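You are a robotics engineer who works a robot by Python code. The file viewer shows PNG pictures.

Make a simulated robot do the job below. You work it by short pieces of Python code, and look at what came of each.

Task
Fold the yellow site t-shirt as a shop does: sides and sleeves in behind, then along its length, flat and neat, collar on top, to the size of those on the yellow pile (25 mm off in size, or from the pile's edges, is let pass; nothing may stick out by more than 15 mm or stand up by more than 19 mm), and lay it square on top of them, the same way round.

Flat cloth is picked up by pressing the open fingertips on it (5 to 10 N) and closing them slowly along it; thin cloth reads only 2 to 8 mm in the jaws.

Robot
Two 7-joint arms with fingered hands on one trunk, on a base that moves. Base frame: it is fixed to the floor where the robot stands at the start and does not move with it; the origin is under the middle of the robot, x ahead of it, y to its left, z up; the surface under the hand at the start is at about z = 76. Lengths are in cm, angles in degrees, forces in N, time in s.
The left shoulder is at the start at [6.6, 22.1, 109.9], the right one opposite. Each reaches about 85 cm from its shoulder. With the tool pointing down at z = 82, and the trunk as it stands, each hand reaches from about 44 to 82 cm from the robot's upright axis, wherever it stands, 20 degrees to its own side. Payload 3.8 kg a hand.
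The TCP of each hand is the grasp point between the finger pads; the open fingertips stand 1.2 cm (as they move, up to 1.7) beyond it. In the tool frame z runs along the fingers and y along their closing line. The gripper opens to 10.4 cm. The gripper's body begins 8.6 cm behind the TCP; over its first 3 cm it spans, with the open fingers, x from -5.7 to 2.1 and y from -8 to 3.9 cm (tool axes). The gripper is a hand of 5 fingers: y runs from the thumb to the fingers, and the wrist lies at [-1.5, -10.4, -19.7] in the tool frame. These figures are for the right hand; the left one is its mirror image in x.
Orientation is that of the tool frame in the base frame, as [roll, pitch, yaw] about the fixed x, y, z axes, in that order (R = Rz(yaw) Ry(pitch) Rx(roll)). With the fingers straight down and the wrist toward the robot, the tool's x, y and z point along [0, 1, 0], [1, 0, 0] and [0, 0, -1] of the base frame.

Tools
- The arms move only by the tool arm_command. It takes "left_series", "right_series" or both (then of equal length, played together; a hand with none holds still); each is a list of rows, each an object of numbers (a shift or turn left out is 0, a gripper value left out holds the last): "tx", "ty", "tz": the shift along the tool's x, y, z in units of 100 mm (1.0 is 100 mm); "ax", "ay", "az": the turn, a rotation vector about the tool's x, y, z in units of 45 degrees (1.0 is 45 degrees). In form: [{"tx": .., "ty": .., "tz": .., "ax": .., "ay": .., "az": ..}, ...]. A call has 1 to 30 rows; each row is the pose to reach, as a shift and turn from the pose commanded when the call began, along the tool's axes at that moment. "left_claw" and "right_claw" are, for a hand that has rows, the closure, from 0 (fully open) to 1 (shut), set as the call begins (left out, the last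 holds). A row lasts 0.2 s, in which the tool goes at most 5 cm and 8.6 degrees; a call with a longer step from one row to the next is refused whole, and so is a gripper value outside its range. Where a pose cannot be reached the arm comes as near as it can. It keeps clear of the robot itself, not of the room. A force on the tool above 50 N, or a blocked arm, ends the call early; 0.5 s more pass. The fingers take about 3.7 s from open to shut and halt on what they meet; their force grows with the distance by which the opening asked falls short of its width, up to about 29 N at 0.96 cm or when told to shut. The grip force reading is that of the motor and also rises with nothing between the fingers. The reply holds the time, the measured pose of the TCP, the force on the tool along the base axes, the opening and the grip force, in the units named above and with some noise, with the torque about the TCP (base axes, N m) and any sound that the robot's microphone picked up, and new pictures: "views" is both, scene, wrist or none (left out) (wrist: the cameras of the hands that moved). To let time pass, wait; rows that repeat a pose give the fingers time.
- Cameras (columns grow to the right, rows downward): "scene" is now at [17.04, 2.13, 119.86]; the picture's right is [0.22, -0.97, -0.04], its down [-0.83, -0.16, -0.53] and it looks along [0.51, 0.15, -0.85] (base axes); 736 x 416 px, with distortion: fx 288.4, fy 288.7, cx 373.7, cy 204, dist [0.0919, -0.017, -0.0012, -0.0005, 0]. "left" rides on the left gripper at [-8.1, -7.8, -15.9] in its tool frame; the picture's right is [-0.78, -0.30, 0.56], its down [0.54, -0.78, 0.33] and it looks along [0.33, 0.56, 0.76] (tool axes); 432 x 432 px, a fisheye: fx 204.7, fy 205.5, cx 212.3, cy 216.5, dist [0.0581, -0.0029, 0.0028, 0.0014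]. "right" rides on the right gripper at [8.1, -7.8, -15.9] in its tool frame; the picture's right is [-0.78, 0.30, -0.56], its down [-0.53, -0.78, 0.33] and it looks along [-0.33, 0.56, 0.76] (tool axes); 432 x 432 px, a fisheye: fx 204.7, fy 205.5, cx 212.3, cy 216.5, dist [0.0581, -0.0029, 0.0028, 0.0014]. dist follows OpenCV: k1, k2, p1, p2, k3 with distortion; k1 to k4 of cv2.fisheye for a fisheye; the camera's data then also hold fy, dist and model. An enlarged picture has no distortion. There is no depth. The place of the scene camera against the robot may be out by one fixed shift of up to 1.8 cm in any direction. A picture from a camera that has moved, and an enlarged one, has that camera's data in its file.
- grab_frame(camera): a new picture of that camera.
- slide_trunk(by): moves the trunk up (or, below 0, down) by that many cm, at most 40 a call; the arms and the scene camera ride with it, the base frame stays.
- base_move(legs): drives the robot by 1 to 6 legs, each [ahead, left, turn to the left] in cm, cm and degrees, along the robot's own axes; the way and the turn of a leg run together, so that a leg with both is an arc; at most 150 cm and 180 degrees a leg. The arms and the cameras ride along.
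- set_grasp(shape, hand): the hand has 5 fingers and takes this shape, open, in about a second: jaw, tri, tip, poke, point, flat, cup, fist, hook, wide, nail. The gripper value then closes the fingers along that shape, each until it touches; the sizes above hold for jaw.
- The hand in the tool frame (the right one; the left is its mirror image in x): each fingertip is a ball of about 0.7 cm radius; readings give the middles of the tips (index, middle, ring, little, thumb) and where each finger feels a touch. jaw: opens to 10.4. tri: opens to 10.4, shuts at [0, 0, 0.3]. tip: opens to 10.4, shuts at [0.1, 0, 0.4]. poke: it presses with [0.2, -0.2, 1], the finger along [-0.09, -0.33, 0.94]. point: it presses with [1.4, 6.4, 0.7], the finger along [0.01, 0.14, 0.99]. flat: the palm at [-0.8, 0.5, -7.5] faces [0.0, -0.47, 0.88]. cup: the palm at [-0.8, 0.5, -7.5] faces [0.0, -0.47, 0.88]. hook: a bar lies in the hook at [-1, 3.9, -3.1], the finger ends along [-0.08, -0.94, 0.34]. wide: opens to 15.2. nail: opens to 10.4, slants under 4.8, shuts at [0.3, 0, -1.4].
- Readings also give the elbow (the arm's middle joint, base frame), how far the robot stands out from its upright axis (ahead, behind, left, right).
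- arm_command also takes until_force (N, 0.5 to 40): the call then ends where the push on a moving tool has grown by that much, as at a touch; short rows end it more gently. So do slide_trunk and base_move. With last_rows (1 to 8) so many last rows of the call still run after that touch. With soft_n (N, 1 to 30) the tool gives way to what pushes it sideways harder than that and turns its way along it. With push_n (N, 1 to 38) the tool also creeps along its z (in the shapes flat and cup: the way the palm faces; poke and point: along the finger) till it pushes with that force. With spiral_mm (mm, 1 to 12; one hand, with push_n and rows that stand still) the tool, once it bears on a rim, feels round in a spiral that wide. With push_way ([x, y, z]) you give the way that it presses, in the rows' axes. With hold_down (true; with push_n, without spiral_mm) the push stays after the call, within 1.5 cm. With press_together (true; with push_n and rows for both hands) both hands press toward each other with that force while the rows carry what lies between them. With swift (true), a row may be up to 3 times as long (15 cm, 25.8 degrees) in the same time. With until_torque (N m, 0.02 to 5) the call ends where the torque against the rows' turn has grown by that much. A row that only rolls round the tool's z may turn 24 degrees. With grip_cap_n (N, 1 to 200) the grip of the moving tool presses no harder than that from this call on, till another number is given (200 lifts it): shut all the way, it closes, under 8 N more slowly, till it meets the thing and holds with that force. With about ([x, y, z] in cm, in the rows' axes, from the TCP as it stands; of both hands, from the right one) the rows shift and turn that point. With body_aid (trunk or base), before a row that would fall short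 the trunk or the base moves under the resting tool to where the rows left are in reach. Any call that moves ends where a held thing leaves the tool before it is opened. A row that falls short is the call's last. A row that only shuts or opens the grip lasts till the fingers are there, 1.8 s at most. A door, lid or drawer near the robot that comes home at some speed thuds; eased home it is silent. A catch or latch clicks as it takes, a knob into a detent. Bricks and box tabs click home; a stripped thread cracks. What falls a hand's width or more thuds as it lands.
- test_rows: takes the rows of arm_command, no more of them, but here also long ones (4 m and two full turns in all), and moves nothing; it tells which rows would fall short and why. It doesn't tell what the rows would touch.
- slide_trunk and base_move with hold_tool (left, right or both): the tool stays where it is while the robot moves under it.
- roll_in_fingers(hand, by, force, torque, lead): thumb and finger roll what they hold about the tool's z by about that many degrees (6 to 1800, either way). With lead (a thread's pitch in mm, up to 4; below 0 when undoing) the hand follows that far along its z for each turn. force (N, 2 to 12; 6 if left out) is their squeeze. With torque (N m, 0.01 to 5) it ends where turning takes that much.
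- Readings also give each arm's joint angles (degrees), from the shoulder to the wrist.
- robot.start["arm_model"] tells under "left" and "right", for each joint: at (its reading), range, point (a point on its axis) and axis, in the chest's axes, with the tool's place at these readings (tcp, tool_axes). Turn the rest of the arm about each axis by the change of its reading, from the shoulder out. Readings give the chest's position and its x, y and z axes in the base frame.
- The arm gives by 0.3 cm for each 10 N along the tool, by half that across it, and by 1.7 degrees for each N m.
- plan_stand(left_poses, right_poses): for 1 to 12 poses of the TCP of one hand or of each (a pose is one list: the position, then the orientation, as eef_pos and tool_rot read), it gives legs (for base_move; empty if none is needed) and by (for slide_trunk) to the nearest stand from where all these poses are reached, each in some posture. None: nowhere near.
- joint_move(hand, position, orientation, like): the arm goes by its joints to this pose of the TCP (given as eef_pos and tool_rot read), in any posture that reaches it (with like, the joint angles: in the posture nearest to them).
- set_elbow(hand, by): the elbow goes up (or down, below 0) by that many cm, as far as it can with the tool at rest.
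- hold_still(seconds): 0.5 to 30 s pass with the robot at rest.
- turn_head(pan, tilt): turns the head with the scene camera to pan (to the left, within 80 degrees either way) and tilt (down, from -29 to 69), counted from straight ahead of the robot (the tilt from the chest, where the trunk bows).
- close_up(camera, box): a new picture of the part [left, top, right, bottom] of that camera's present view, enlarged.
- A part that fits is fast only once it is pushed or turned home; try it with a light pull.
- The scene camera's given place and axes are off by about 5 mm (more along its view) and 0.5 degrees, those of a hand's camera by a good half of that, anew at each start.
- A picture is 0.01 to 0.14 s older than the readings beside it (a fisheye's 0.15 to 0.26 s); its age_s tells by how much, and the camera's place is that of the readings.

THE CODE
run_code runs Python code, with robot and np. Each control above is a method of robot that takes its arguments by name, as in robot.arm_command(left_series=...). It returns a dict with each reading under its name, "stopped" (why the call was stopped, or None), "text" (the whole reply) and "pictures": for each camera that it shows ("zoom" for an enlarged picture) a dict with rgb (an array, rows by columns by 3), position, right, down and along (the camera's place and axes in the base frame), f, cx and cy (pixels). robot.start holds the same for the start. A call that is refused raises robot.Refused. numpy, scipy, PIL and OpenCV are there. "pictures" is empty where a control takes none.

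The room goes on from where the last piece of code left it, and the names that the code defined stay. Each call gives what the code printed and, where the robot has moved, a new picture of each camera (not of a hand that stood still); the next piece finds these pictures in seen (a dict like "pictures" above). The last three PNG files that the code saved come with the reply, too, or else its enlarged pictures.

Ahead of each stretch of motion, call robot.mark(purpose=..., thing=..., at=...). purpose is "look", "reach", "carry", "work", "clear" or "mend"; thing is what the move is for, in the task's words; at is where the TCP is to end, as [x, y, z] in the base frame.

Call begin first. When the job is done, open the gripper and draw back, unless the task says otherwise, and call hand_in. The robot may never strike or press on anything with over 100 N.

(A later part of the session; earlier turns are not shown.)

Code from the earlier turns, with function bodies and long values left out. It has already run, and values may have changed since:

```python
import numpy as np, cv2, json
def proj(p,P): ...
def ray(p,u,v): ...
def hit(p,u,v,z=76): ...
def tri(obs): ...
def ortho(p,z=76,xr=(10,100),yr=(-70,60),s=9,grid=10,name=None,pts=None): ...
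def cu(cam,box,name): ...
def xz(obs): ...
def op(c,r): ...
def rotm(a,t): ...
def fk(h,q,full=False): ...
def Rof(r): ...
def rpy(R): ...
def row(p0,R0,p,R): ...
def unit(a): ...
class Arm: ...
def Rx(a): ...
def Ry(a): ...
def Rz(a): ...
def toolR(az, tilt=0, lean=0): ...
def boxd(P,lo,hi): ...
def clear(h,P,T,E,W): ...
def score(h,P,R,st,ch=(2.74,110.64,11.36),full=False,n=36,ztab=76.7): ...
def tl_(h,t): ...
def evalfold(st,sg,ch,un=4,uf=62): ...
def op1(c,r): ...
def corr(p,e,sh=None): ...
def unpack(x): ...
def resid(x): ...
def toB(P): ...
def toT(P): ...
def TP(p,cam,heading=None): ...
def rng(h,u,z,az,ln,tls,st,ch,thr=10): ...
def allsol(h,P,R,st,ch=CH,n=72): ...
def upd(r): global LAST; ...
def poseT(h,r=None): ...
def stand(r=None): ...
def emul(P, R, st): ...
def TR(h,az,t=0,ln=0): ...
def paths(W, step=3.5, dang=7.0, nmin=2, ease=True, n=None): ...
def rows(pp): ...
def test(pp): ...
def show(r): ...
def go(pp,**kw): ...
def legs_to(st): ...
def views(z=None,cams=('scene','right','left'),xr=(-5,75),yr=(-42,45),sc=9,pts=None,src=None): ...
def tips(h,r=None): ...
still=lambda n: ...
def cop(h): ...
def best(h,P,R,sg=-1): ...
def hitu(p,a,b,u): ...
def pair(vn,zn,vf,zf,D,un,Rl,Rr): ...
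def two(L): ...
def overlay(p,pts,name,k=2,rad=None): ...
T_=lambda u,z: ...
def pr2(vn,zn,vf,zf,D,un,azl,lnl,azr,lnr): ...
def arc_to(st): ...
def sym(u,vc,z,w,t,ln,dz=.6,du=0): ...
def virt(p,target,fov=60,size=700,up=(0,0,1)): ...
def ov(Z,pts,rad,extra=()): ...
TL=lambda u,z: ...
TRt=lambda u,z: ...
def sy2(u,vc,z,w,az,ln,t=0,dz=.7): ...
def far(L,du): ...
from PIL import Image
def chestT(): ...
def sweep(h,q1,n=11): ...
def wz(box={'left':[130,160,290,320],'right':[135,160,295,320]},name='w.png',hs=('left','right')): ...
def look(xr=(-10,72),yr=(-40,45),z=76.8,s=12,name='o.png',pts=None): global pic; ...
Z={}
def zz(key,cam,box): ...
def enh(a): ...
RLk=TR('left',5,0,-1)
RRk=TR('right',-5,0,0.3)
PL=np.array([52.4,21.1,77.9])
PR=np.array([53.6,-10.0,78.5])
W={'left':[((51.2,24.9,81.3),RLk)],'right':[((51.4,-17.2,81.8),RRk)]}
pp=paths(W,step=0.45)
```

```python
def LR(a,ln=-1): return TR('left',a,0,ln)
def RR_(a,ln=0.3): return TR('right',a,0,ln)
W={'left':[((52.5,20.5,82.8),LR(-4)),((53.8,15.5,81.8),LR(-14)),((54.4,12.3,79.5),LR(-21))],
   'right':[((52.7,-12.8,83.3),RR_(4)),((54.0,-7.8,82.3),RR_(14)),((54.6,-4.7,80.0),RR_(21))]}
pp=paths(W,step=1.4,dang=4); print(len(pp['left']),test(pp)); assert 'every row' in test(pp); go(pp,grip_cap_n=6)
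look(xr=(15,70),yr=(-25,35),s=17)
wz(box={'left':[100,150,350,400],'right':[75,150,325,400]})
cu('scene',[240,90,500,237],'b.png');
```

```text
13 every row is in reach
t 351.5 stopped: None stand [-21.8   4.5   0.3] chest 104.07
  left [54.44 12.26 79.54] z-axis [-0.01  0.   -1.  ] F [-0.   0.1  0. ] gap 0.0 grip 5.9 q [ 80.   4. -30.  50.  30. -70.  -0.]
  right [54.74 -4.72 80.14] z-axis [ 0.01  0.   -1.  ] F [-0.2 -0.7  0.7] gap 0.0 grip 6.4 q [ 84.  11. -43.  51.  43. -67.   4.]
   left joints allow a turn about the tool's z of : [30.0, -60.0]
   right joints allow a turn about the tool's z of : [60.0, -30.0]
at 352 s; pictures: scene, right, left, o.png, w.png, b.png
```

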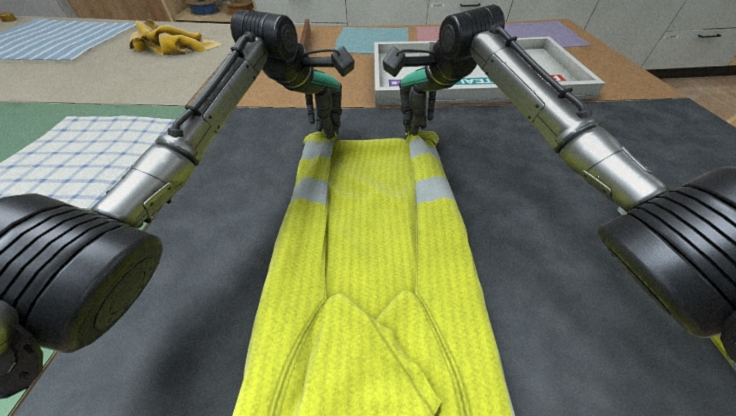

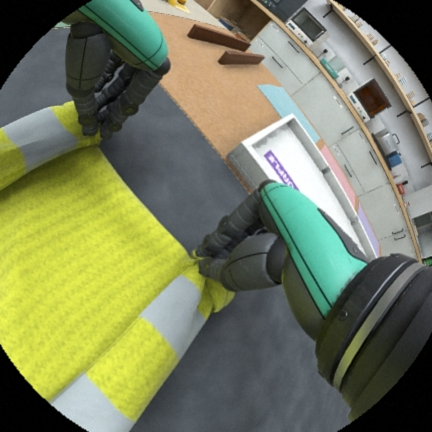

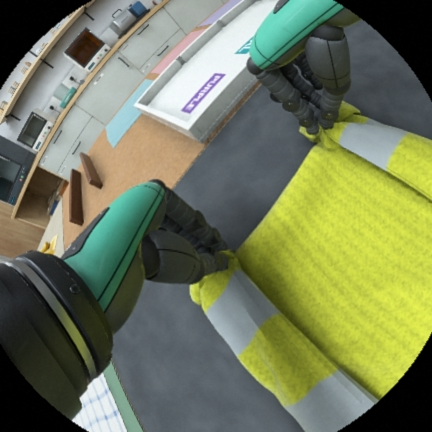

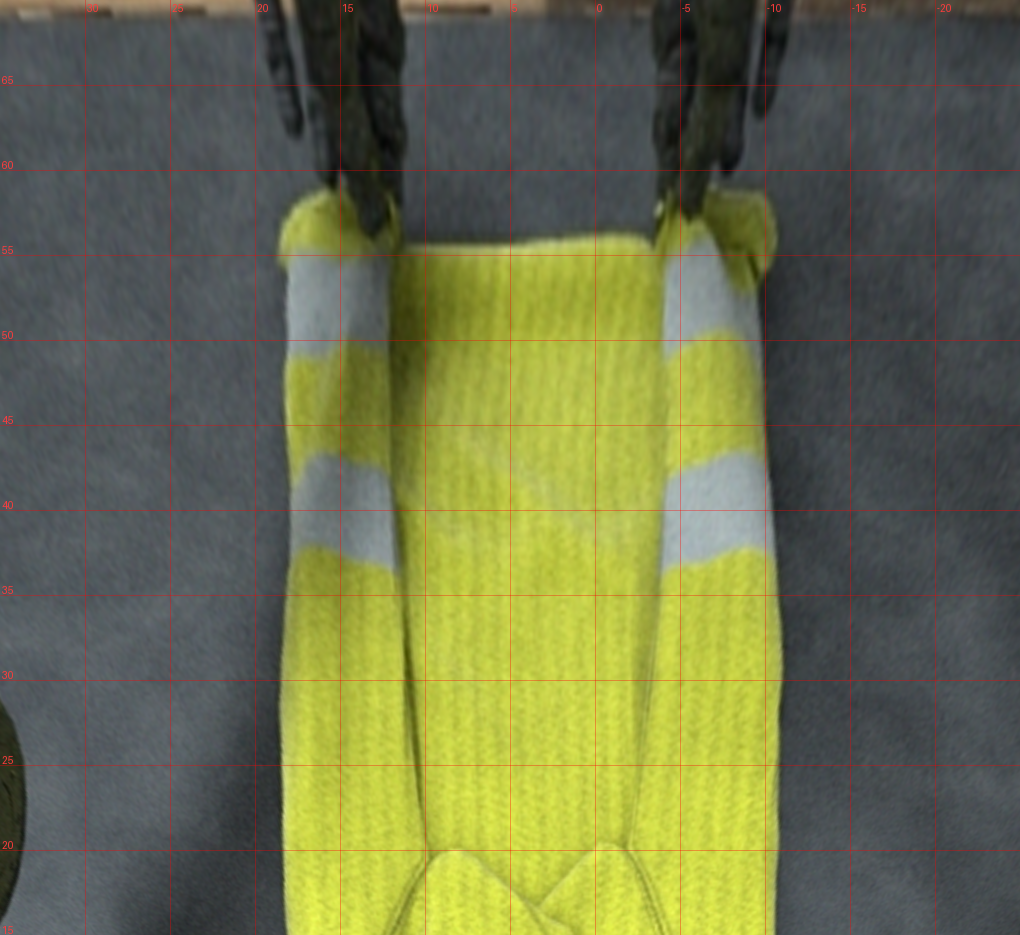

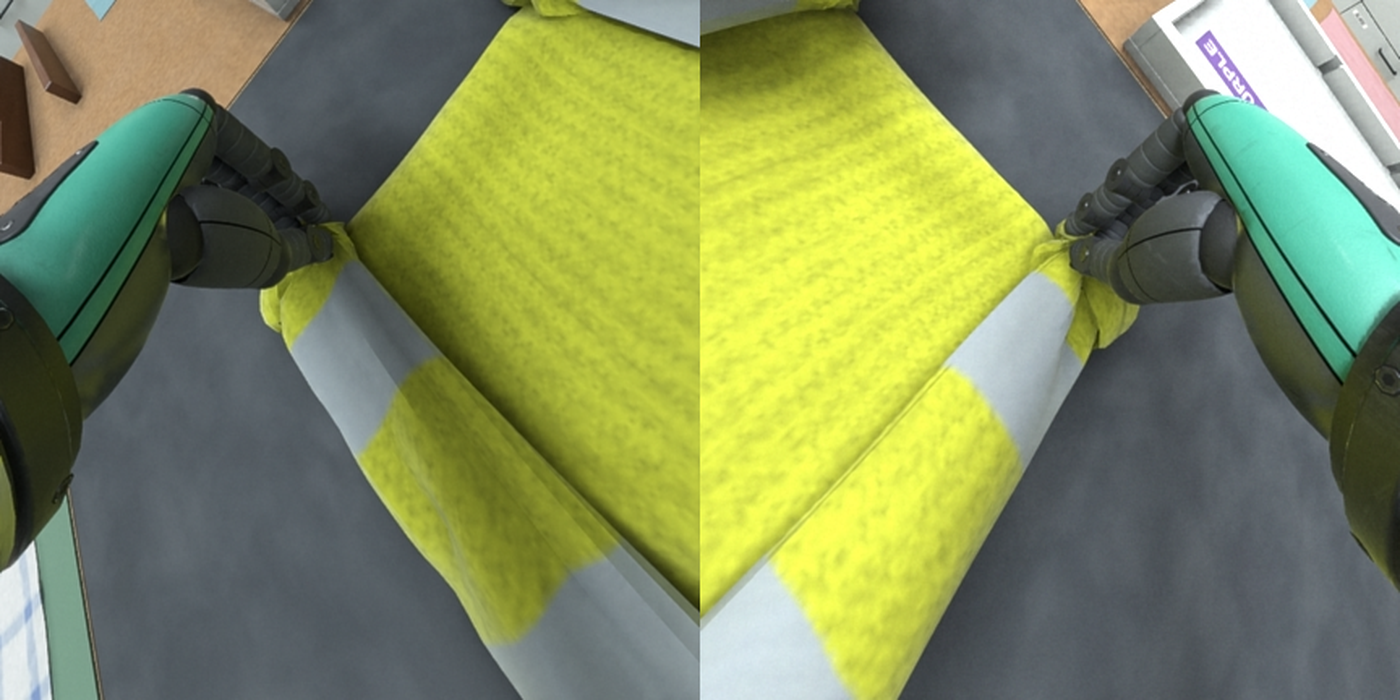

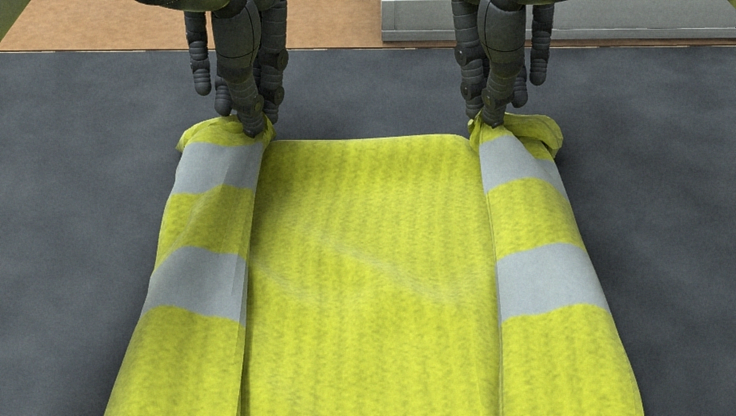

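```python
robot.mark(purpose='mend',thing='hem of the yellow t-shirt, turned under',at=toB(np.array([49.5,24.8,78])).tolist())
W={'left':[((53.4,16.5,82.5),LR(-12)),((51.8,21.5,83.8),LR(-2,3)),((50.6,25.0,83.6),LR(5,6))],
   'right':[((53.6,-8.8,83.0),RR_(12)),((52.0,-13.8,84.3),RR_(2,4)),((50.7,-17.3,84.1),RR_(-5,7))]}
pp=paths(W,step=1.6,dang=4); print(len(pp['left']),test(pp)); assert 'every row' in test(pp); go(pp)
wz(box={'left':[150,110,400,360],'right':[25,110,275,360]})
cu('scene',[240,90,500,237],'b.png');
```

```text
12 every row is in reach
t 354.5 stopped: None stand [-21.8   4.5   0.3] chest 104.06
  left [50.62 25.06 83.57] z-axis [ 0.1   0.01 -1.  ] F [ 0.6 -1.2 -0.6] gap 0.0 grip 6.0 q [ 67.  21. -26.  82.  19. -82.  25.]
  right [ 50.69 -17.31  84.02] z-axis [ 0.12 -0.01 -0.99] F [-0.6  0.8  0.1] gap 0.0 grip 6.1 q [ 74.  32. -40.  83.  32. -76.  34.]
   left joints allow a turn about the tool's z of : [80.0, -90.0]
   right joints allow a turn about the tool's z of : [90.0, -80.0]
at 356 s; pictures: scene, right, left, w.png, b.png
```

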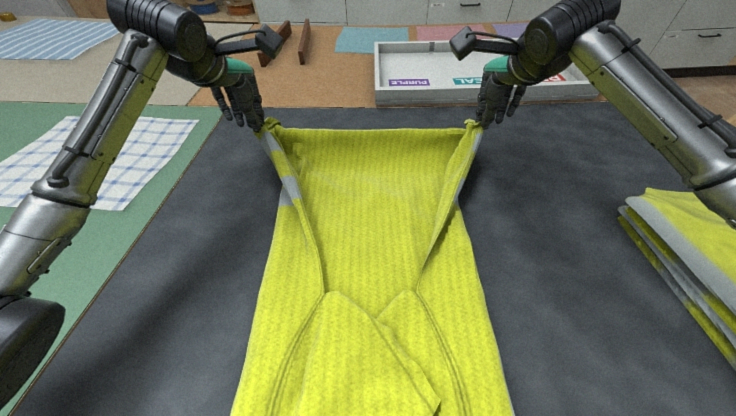

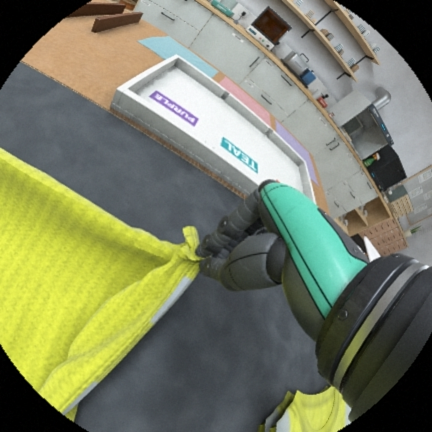

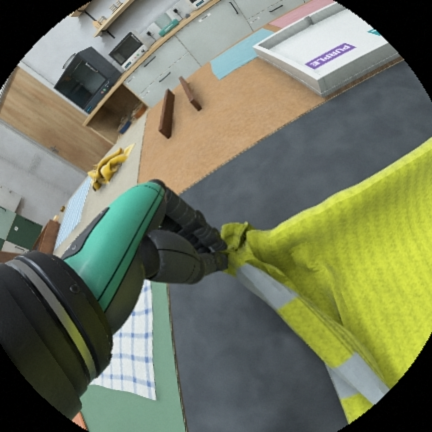

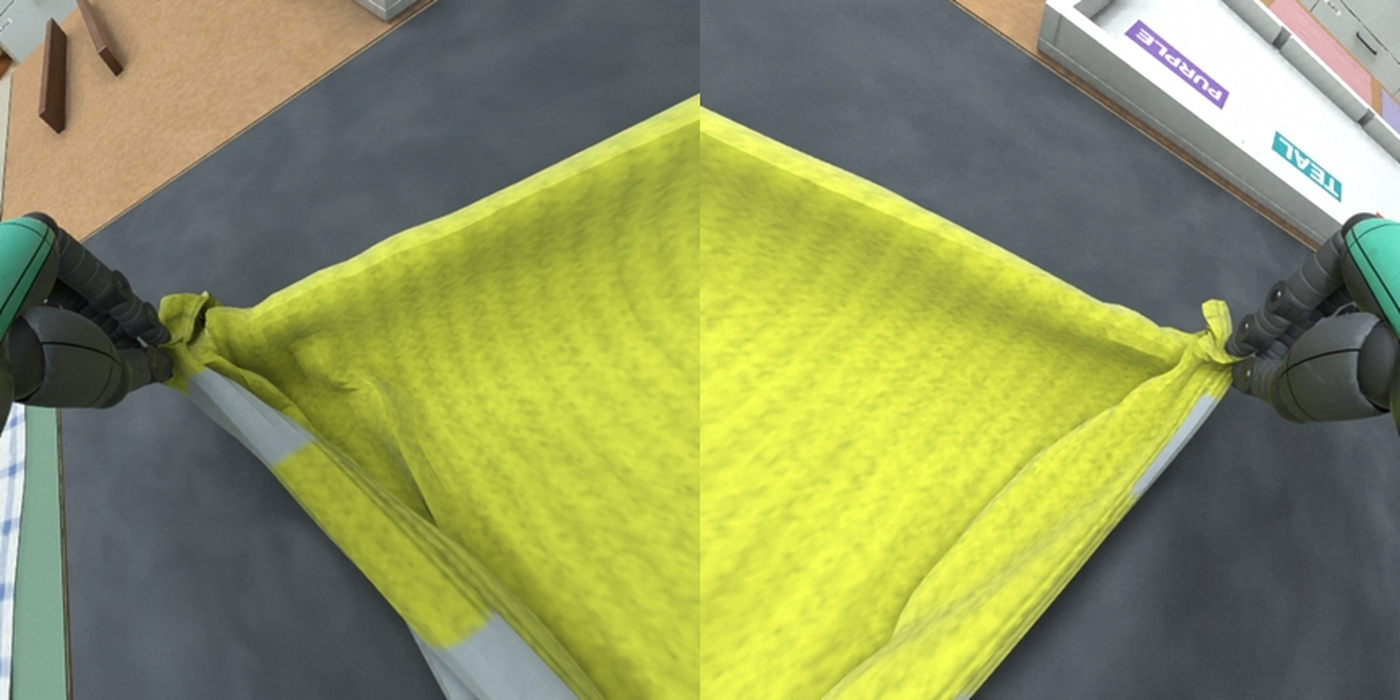

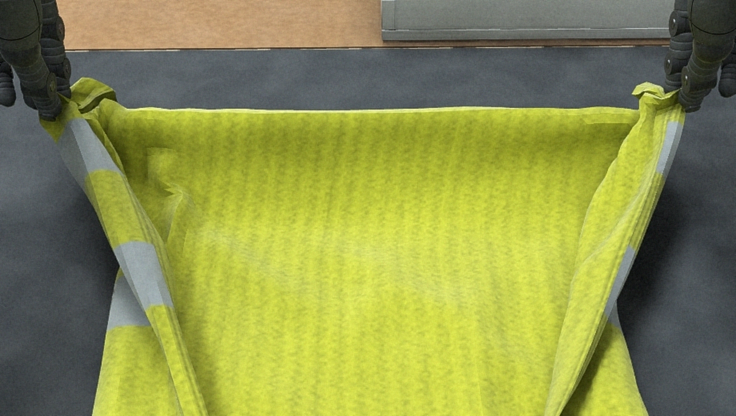

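```python
W={'left':[((50.2,25.1,81.6),LR(5,7)),((48.4,25.1,79.6),LR(5,5))],
   'right':[((50.3,-17.4,82.1),RR_(-5,8)),((48.5,-17.4,80.1),RR_(-5,6))]}
pp=paths(W,step=0.8,dang=4); assert 'every row' in test(pp); go(pp)
wz(box={'left':[150,110,400,360],'right':[25,110,275,360]})
cu('scene',[240,90,500,237],'b.png');
```

```text
t 357.7 stopped: None stand [-21.8   4.5   0.3] chest 104.06
  left [48.41 25.07 79.63] z-axis [ 0.09  0.01 -1.  ] F [ 1.  -1.6  0. ] gap 0.0 grip 6.0 q [ 60.  23. -26.  87.  18. -81.  27.]
  right [ 48.48 -17.41  80.11] z-axis [ 0.1  -0.01 -0.99] F [-0.1  0.5  0.3] gap 0.0 grip 6.0 q [ 68.  35. -40.  88.  30. -75.  36.]
   left joints allow a turn about the tool's z of : [90.0, -100.0]
   right joints allow a turn about the tool's z of : [100.0, -100.0]
at 358 s; pictures: scene, right, left, w.png, b.png
```

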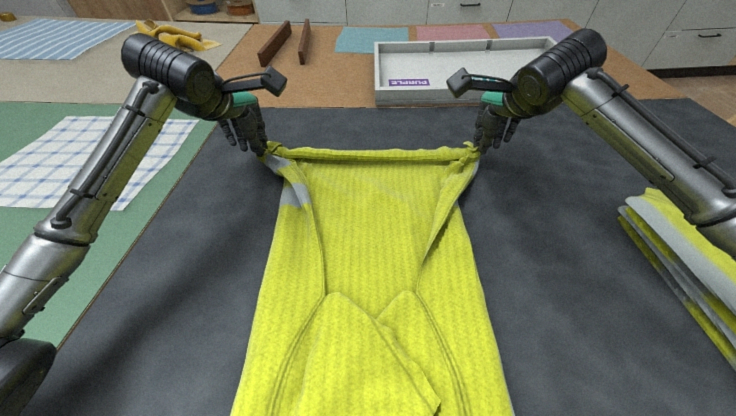

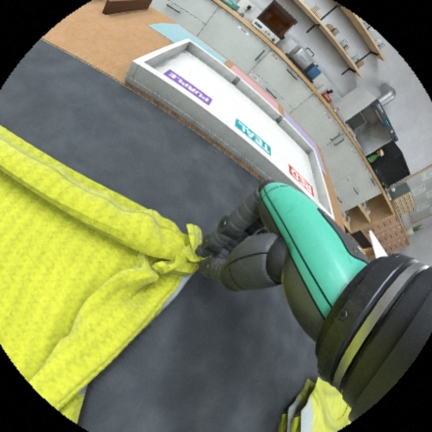

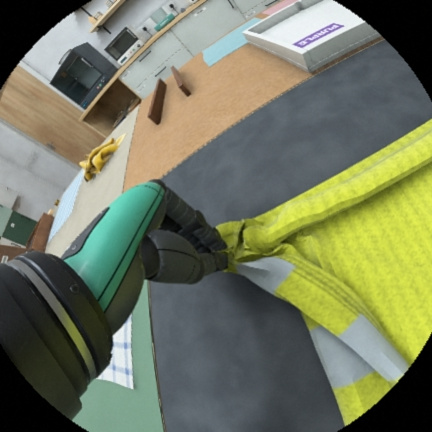

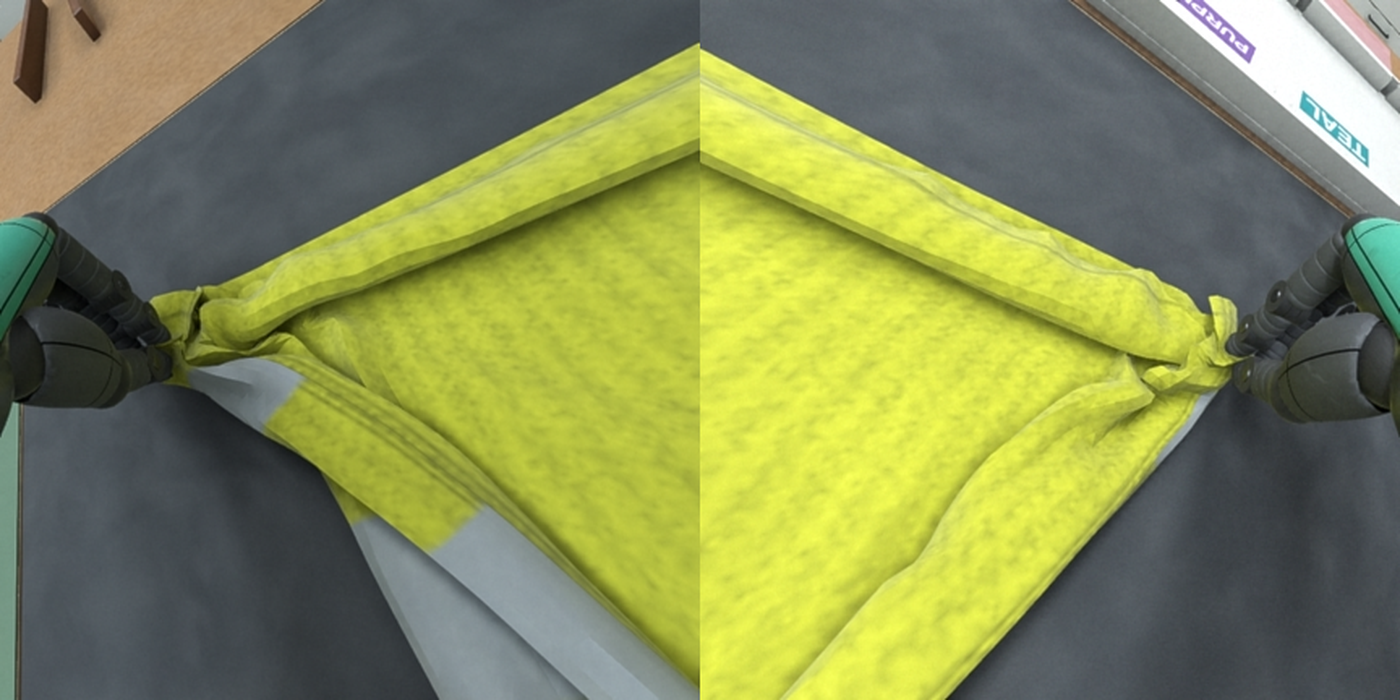

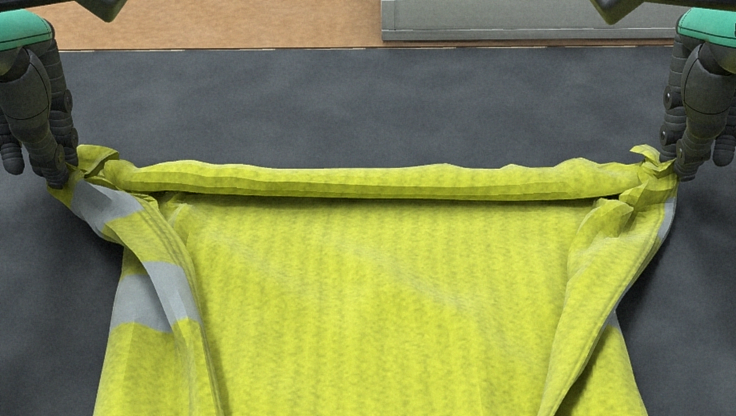

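```python
W={'left':[((48.6,25.2,77.9),LR(5,10)),((50.0,25.2,77.7),LR(5,14)),((51.2,25.2,77.7),LR(5,16))],
   'right':[((48.7,-17.5,78.4),RR_(-5,11)),((50.1,-17.5,78.2),RR_(-5,15)),((51.3,-17.5,78.2),RR_(-5,17))]}
pp=paths(W,step=0.7,dang=3); assert 'every row' in test(pp); go(pp)
wz(box={'left':[150,110,400,360],'right':[25,110,275,360]})
cu('scene',[240,90,500,237],'b.png');
```

```text
t 360.0 stopped: None stand [-21.8   4.5   0.3] chest 104.0
  left [51.17 25.12 77.78] z-axis [ 0.27  0.02 -0.96] F [-0.5 -0.9  1.2] gap 0.0 grip 6.1 q [ 56.  23. -26.  87.  11. -66.  30.]
  right [ 51.26 -17.45  78.29] z-axis [ 0.29 -0.02 -0.96] F [-1.   0.5  0.7] gap 0.0 grip 5.9 q [ 64.  36. -42.  88.  20. -62.  42.]
   left joints allow a turn about the tool's z of : [100.0, -100.0]
   right joints allow a turn about the tool's z of : [110.0, -100.0]
at 360 s; pictures: scene, right, left, w.png, b.png
```

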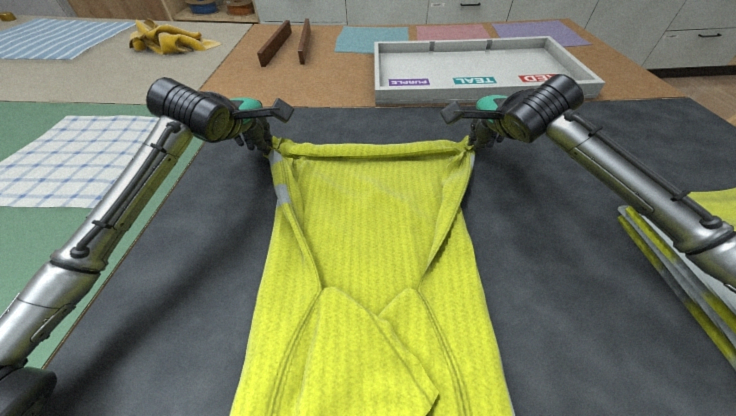

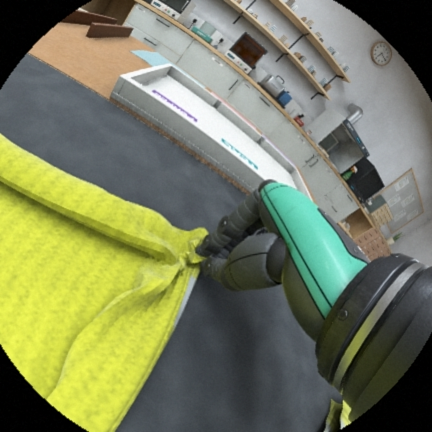

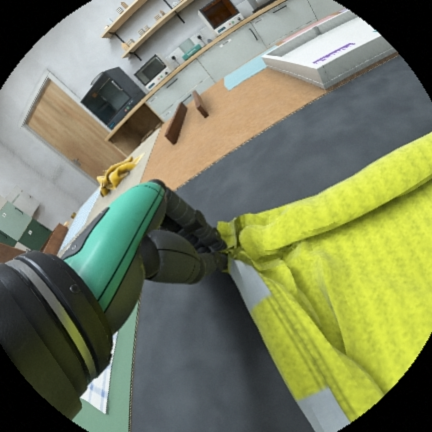

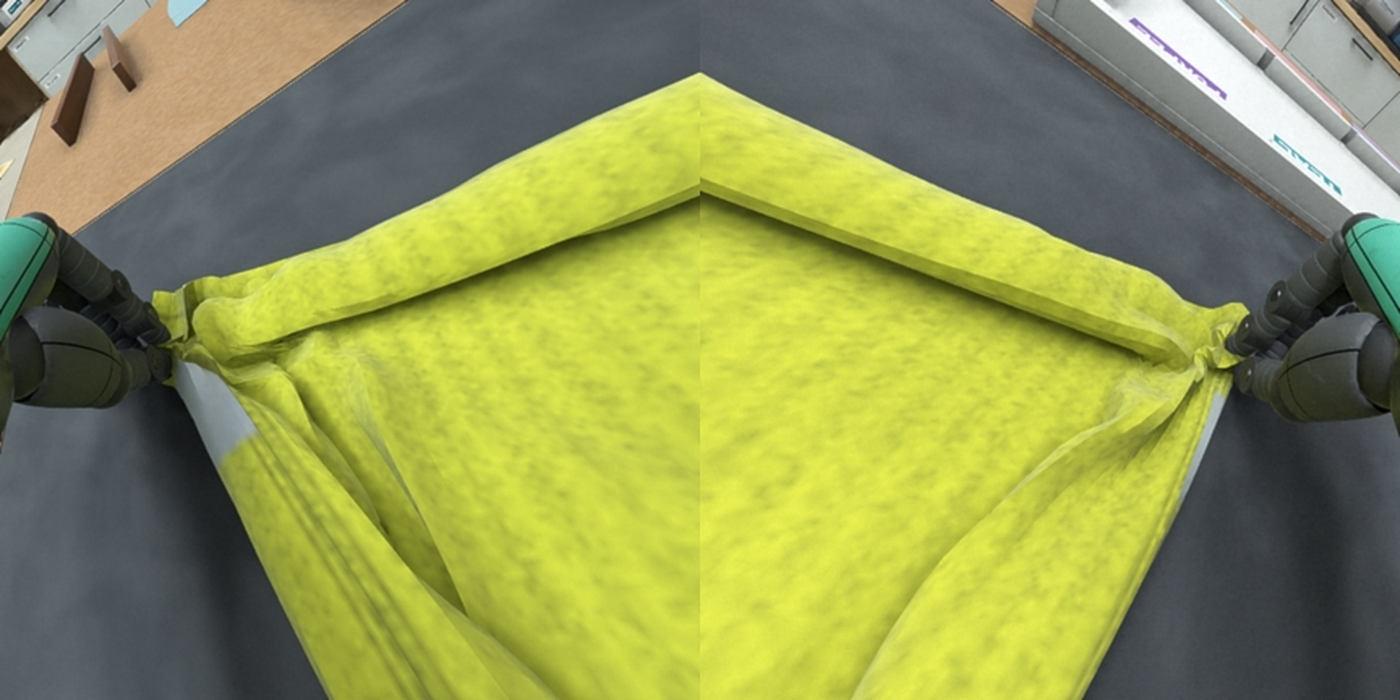

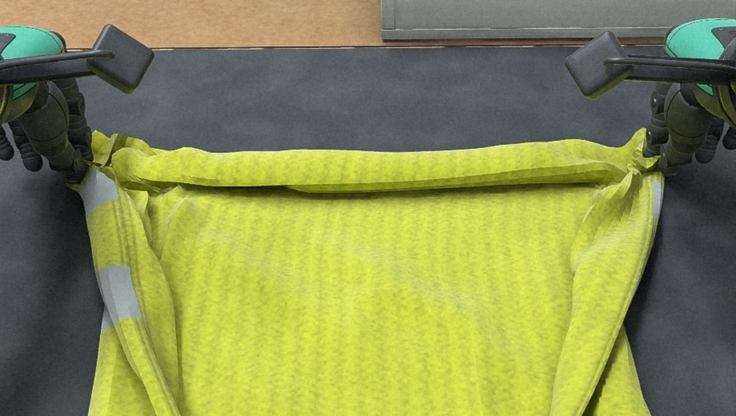

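```python
W={'left':[((50.8,25.2,77.45),LR(5,-2))],'right':[((50.9,-17.5,77.95),RR_(-5,-1))]}
pp=paths(W,step=1,dang=5); assert 'every row' in test(pp); go(pp)
PL=np.array([50.8,25.2,77.35]); PR=np.array([50.9,-17.5,77.85])
pp={'left':[(PL+[0.33*min(i,7),0.03*i,0],LR(5,-2)) for i in range(1,9)],'right':[(PR+[0.33*min(i,7),-0.03*i,0],RR_(-5,-1)) for i in range(1,9)]}
assert 'every row' in test(pp); go(pp,left_claw=0.62,right_claw=0.62,push_n=2)
pp=paths({'left':[((53.2,25.3,80),LR(5,0)),((53.2,25.3,82.5),LR(0,0))],'right':[((53.3,-17.6,80.5),RR_(-5,0)),((53.3,-17.6,83),RR_(0,0))]},step=1.6); assert 'every row' in test(pp); go(pp)
wz(box={'left':[150,140,370,360],'right':[55,140,275,360]})
cu('scene',[240,90,500,237],'b.png'); look(xr=(15,70),yr=(-25,35),s=17)
```

```text
t 361.9 stopped: None stand [-21.8   4.5   0.3] chest 104.0
  left [50.84 25.28 77.45] z-axis [-0.03  0.   -1.  ] F [ 1.5 -0.9  2. ] gap 0.0 grip 6.8 q [ 67.  18. -26.  72.  20. -80.  22.]
  right [ 50.98 -17.5   77.93] z-axis [-0.01 -0.   -1.  ] F [0.1 0.3 1.3] gap 0.0 grip 5.9 q [ 74.  29. -42.  72.  34. -75.  30.]
   left joints allow a turn about the tool's z of : [70.0, -70.0]
   right joints allow a turn about the tool's z of : [70.0, -70.0]
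t 364.0 stopped: None stand [-21.8   4.5   0.3] chest 104.0
  left [53.08 25.41 77.29] z-axis [-0.04 -0.   -1.  ] F [-0.6  0.   1.9] gap 3.4 grip 1.2 q [ 72.  16. -27.  62.  20. -77.  20.]
  right [ 53.16 -17.72  77.59] z-axis [-0.02 -0.   -1.  ] F [-0.2 -0.1  0.5] gap 3.93 grip 0.1 q [ 77.  25. -43.  63.  34. -72.  27.]
   left joints allow a turn about the tool's z of : [50.0, -60.0]
   right joints allow a turn about the tool's z of : [60.0, -50.0]
t 365.7 stopped: None stand [-21.8   4.5   0.3] chest 103.99
  left [53.25 25.36 82.37] z-axis [ 0. -0. -1.] F [ 0.4 -0.2 -0.3] gap 3.89 grip 0.0 q [ 75.  17. -25.  66.  24. -80.  15.]
  right [ 53.29 -17.63  83.  ] z-axis [-0. -0. -1.] F [-0.5  0.   0.3] gap 3.93 grip 0.0 q [ 81.  26. -41.  65.  37. -76.  21.]
   left joints allow a turn about the tool's z of : [50.0, -70.0]
   right joints allow a turn about the tool's z of : [70.0, -50.0]
at 366 s; pictures: scene, right, left, w.png, b.png, o.png
```

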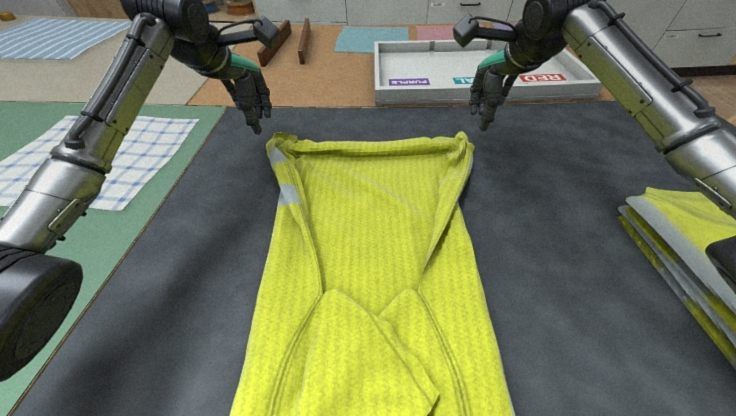

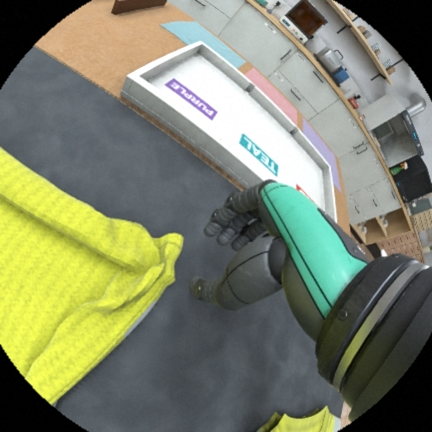

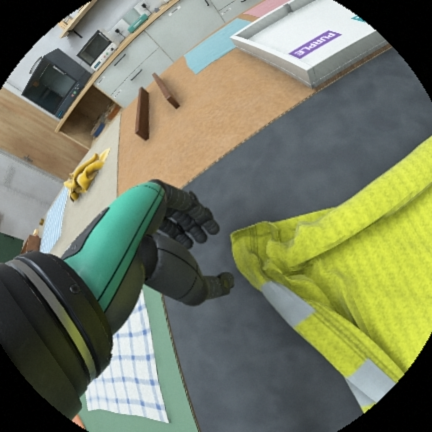

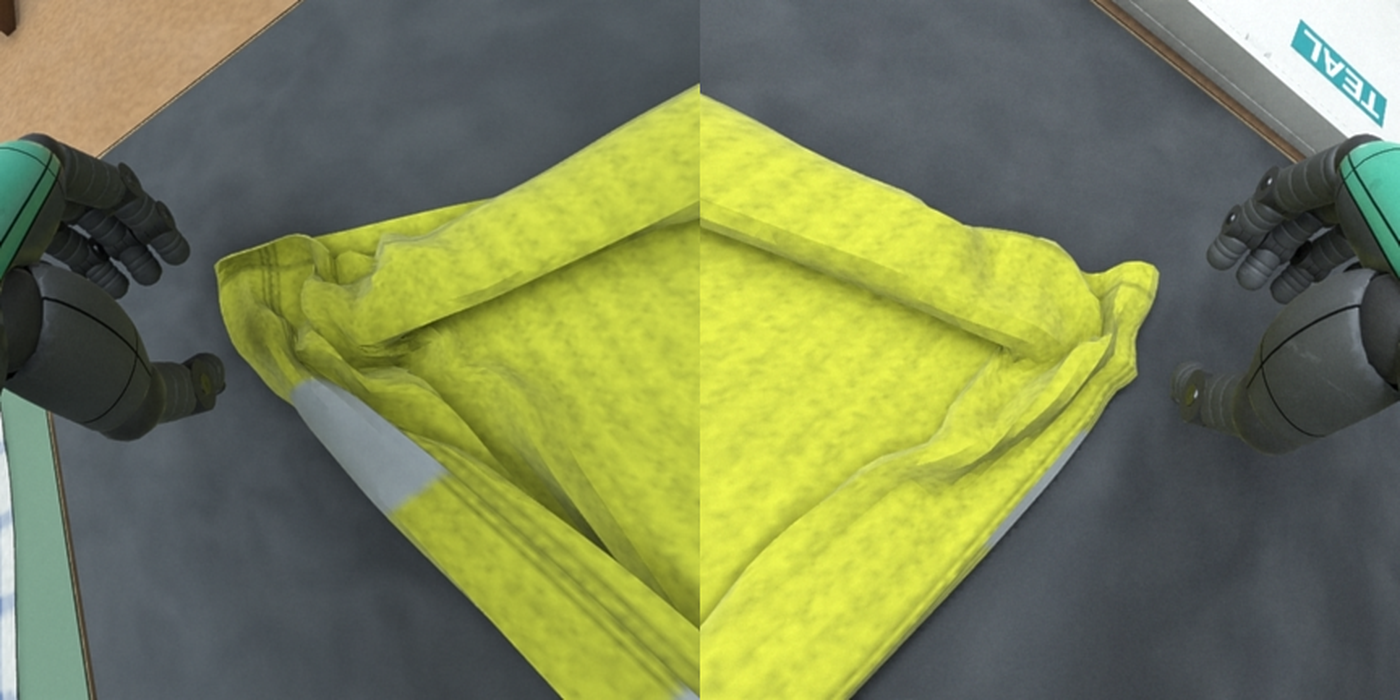

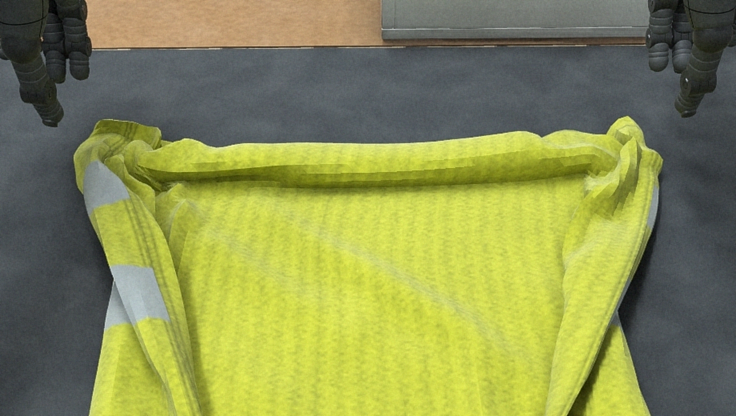

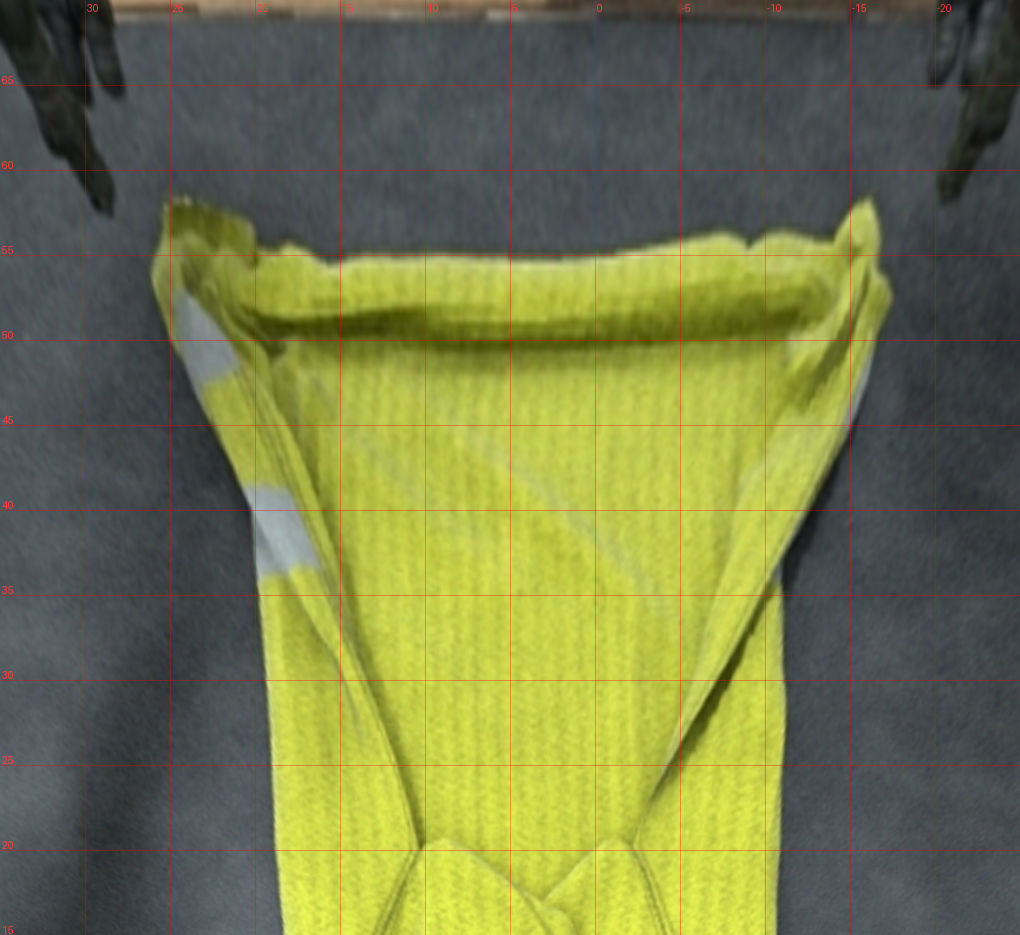

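```python
a=zz('sL','scene',[245,115,345,171]); b=zz('sR','scene',[400,112,500,168])
Image.fromarray(np.vstack([a,b])).resize((1104,1248),Image.LANCZOS).save('a.png')
a=zz('lL','left',[215,200,305,290]); b=zz('rR','right',[110,210,200,300])
Image.fromarray(np.hstack([enh(a),enh(b)])).resize((1512,756),Image.LANCZOS).save('b.png')
for h,yr,z in(('left',(14,30),77.3),('right',(-22,-6),77.9)):
    p=TP(robot.grab_frame(camera=h)['pictures'][h],h); Z[h]=p
im=[np.array(ortho(Z['lL'],z=77.3,xr=(46,62),yr=(14,30),s=45,grid=1,pts=tips('left'))),np.array(ortho(Z['rR'],z=77.9,xr=(46,62),yr=(-22,-6),s=45,grid=1,pts=tips('right')))]
Image.fromarray(np.hstack(im)).save('c.png')
```

```text
at 366 s; pictures: a.png, b.png, c.png
```

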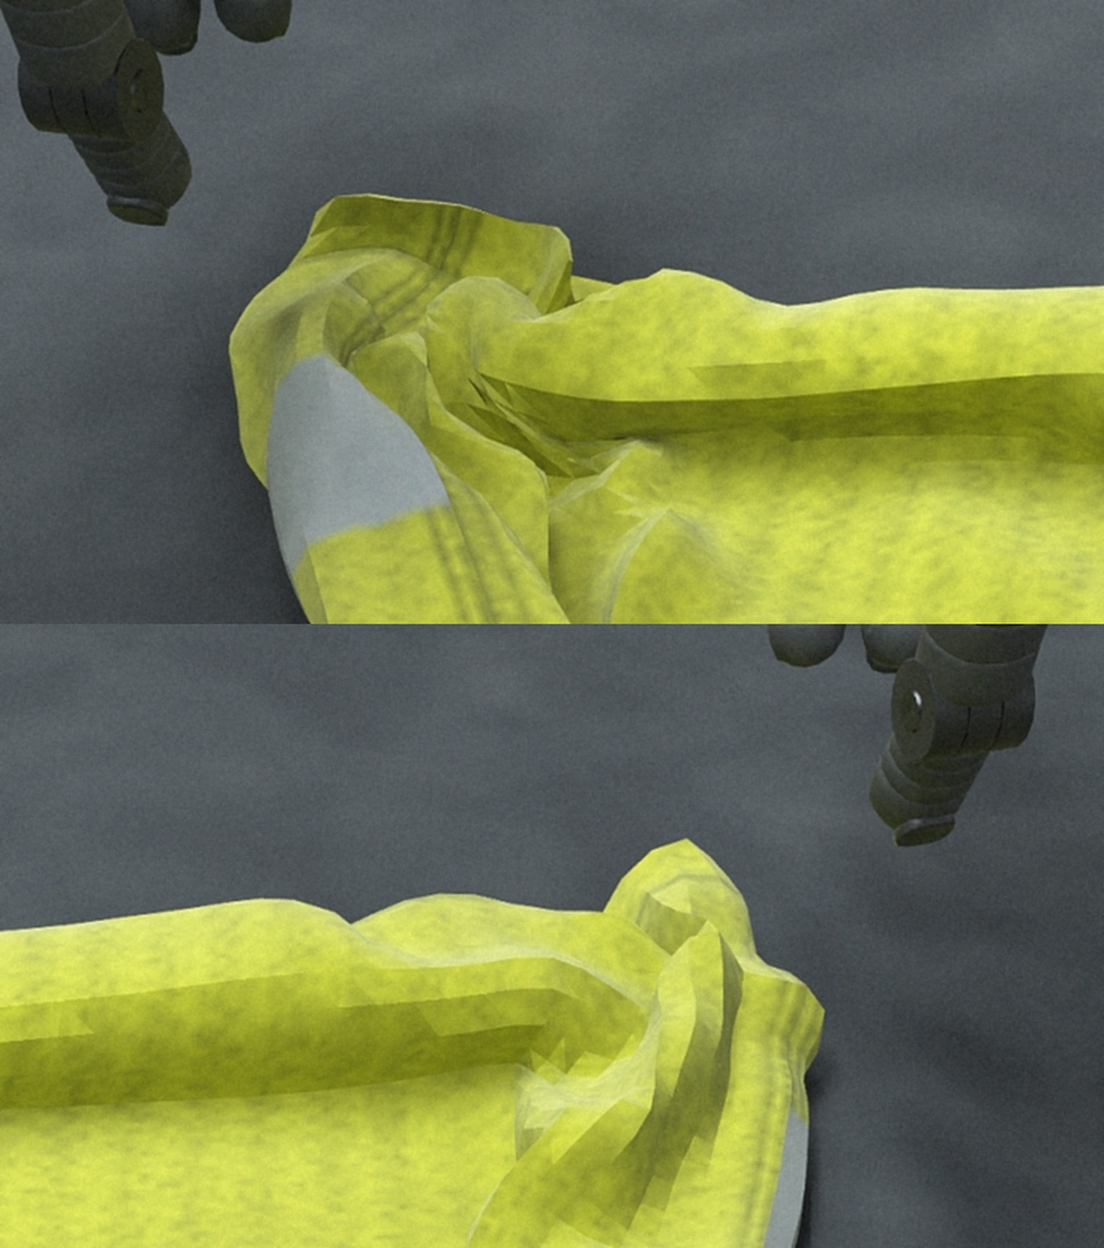

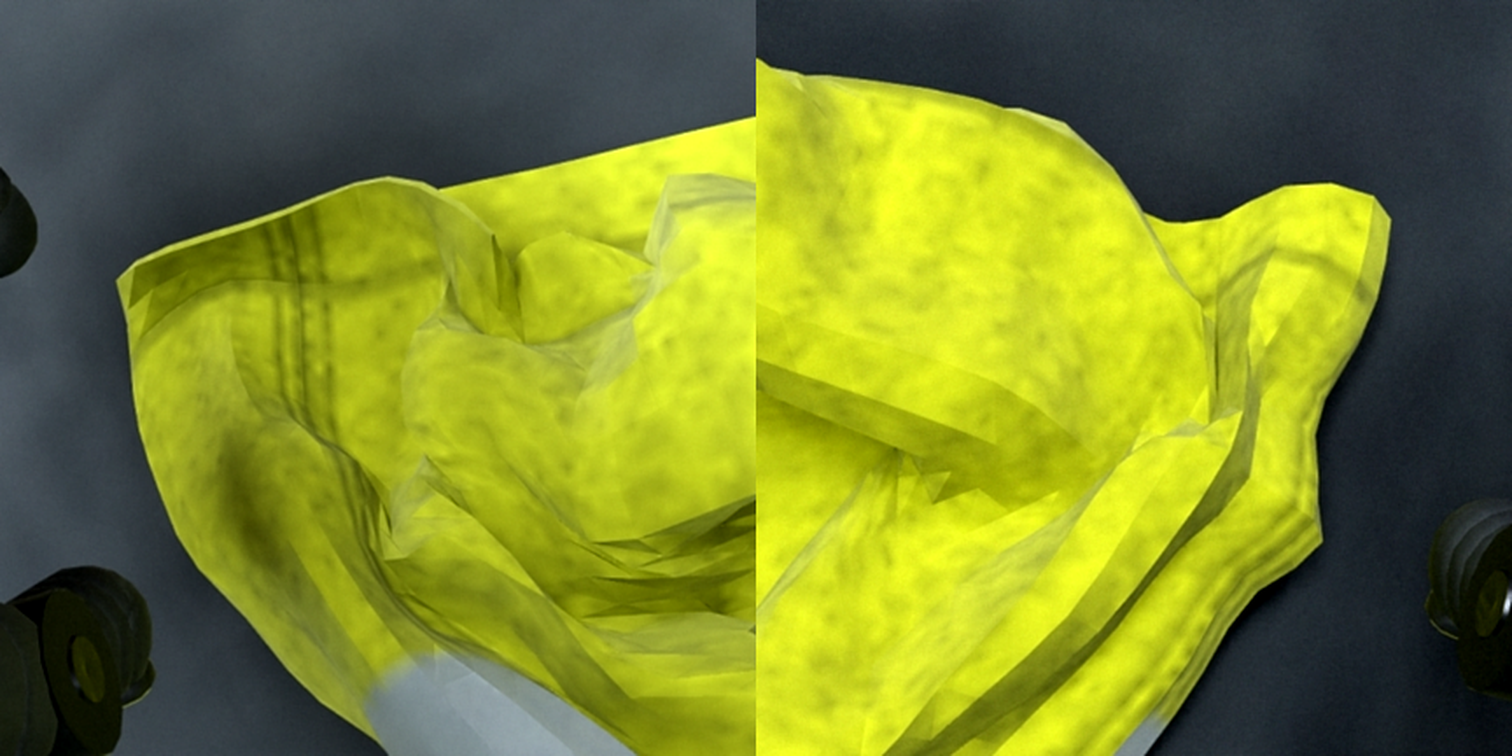

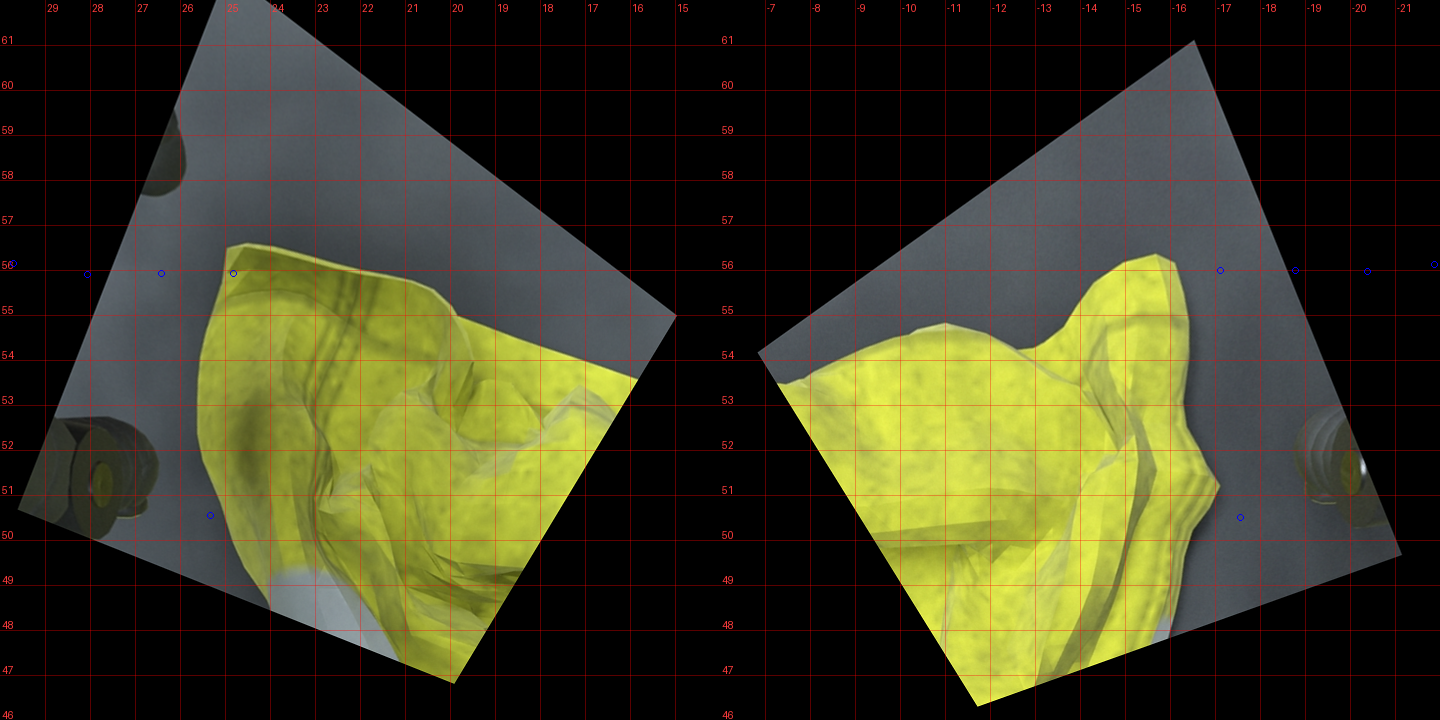

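```python
RLk=LR(0,-3.2); RRk=RR_(0,-2.2)
PL=np.array([55.6,24.0,77.7]); PR=np.array([55.5,-15.5,78.2])
robot.mark(purpose='mend',thing='hem corners of the yellow t-shirt',at=toB(PL).tolist())
pp=paths({'left':[(PL+[0,0,2.8],RLk),(PL,RLk)],'right':[(PR+[0,0,2.8],RRk),(PR,RRk)]},step=1.3); assert 'every row' in test(pp); go(pp,left_claw=0.67,right_claw=0.67)
r=go({'left':[(PL,RLk)]*7,'right':[(PR,RRk)]*7},push_n=4.5); print(cop('left'),cop('right'))
wz(box={'left':[150,170,310,330],'right':[115,170,275,330]})
```

```text
t 367.6 stopped: None stand [-21.8   4.5   0.3] chest 104.0
  left [55.58 23.96 77.66] z-axis [-0.05 -0.   -1.  ] F [ 0.6 -0.4  0. ] gap 3.47 grip 0.0 q [ 79.  11. -27.  48.  22. -72.  13.]
  right [ 55.51 -15.55  78.18] z-axis [-0.04  0.   -1.  ] F [-0.1 -0.2  0.7] gap 3.52 grip 0.0 q [ 83.  18. -42.  51.  36. -69.  18.]
   left joints allow a turn about the tool's z of : [30.0, -50.0]
   right joints allow a turn about the tool's z of : [50.0, -40.0]
t 369.6 stopped: None stand [-21.8   4.5   0.3] chest 104.01
  left [55.57 24.07 77.19] z-axis [-0.05 -0.   -1.  ] F [1.  1.  4.2] gap 3.5 grip 0.0 q [ 78.  11. -27.  48.  23. -71.  12.]
  right [ 55.44 -15.46  77.52] z-axis [-0.03  0.   -1.  ] F [ 0.2 -0.4  3.6] gap 3.54 grip 0.1 q [ 82.  18. -42.  51.  36. -68.  19.]
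   left_mean force : [0.85, 0.1, 2.6]
   left_touch : [[-0.94, 2.52, 1.23], [1.29, 2.17, 1.25], None, None, None]
   right_mean force : [0.06, -0.2, 1.81]
   right_touch : [[0.9, 2.44, 1.19], None, None, None, None]
   left joints allow a turn about the tool's z of : [30.0, -50.0]
   right joints allow a turn about the tool's z of : [50.0, -30.0]
[1.4 0.7] [0.9 1.8]
at 370 s; pictures: scene, right, left, w.png
```

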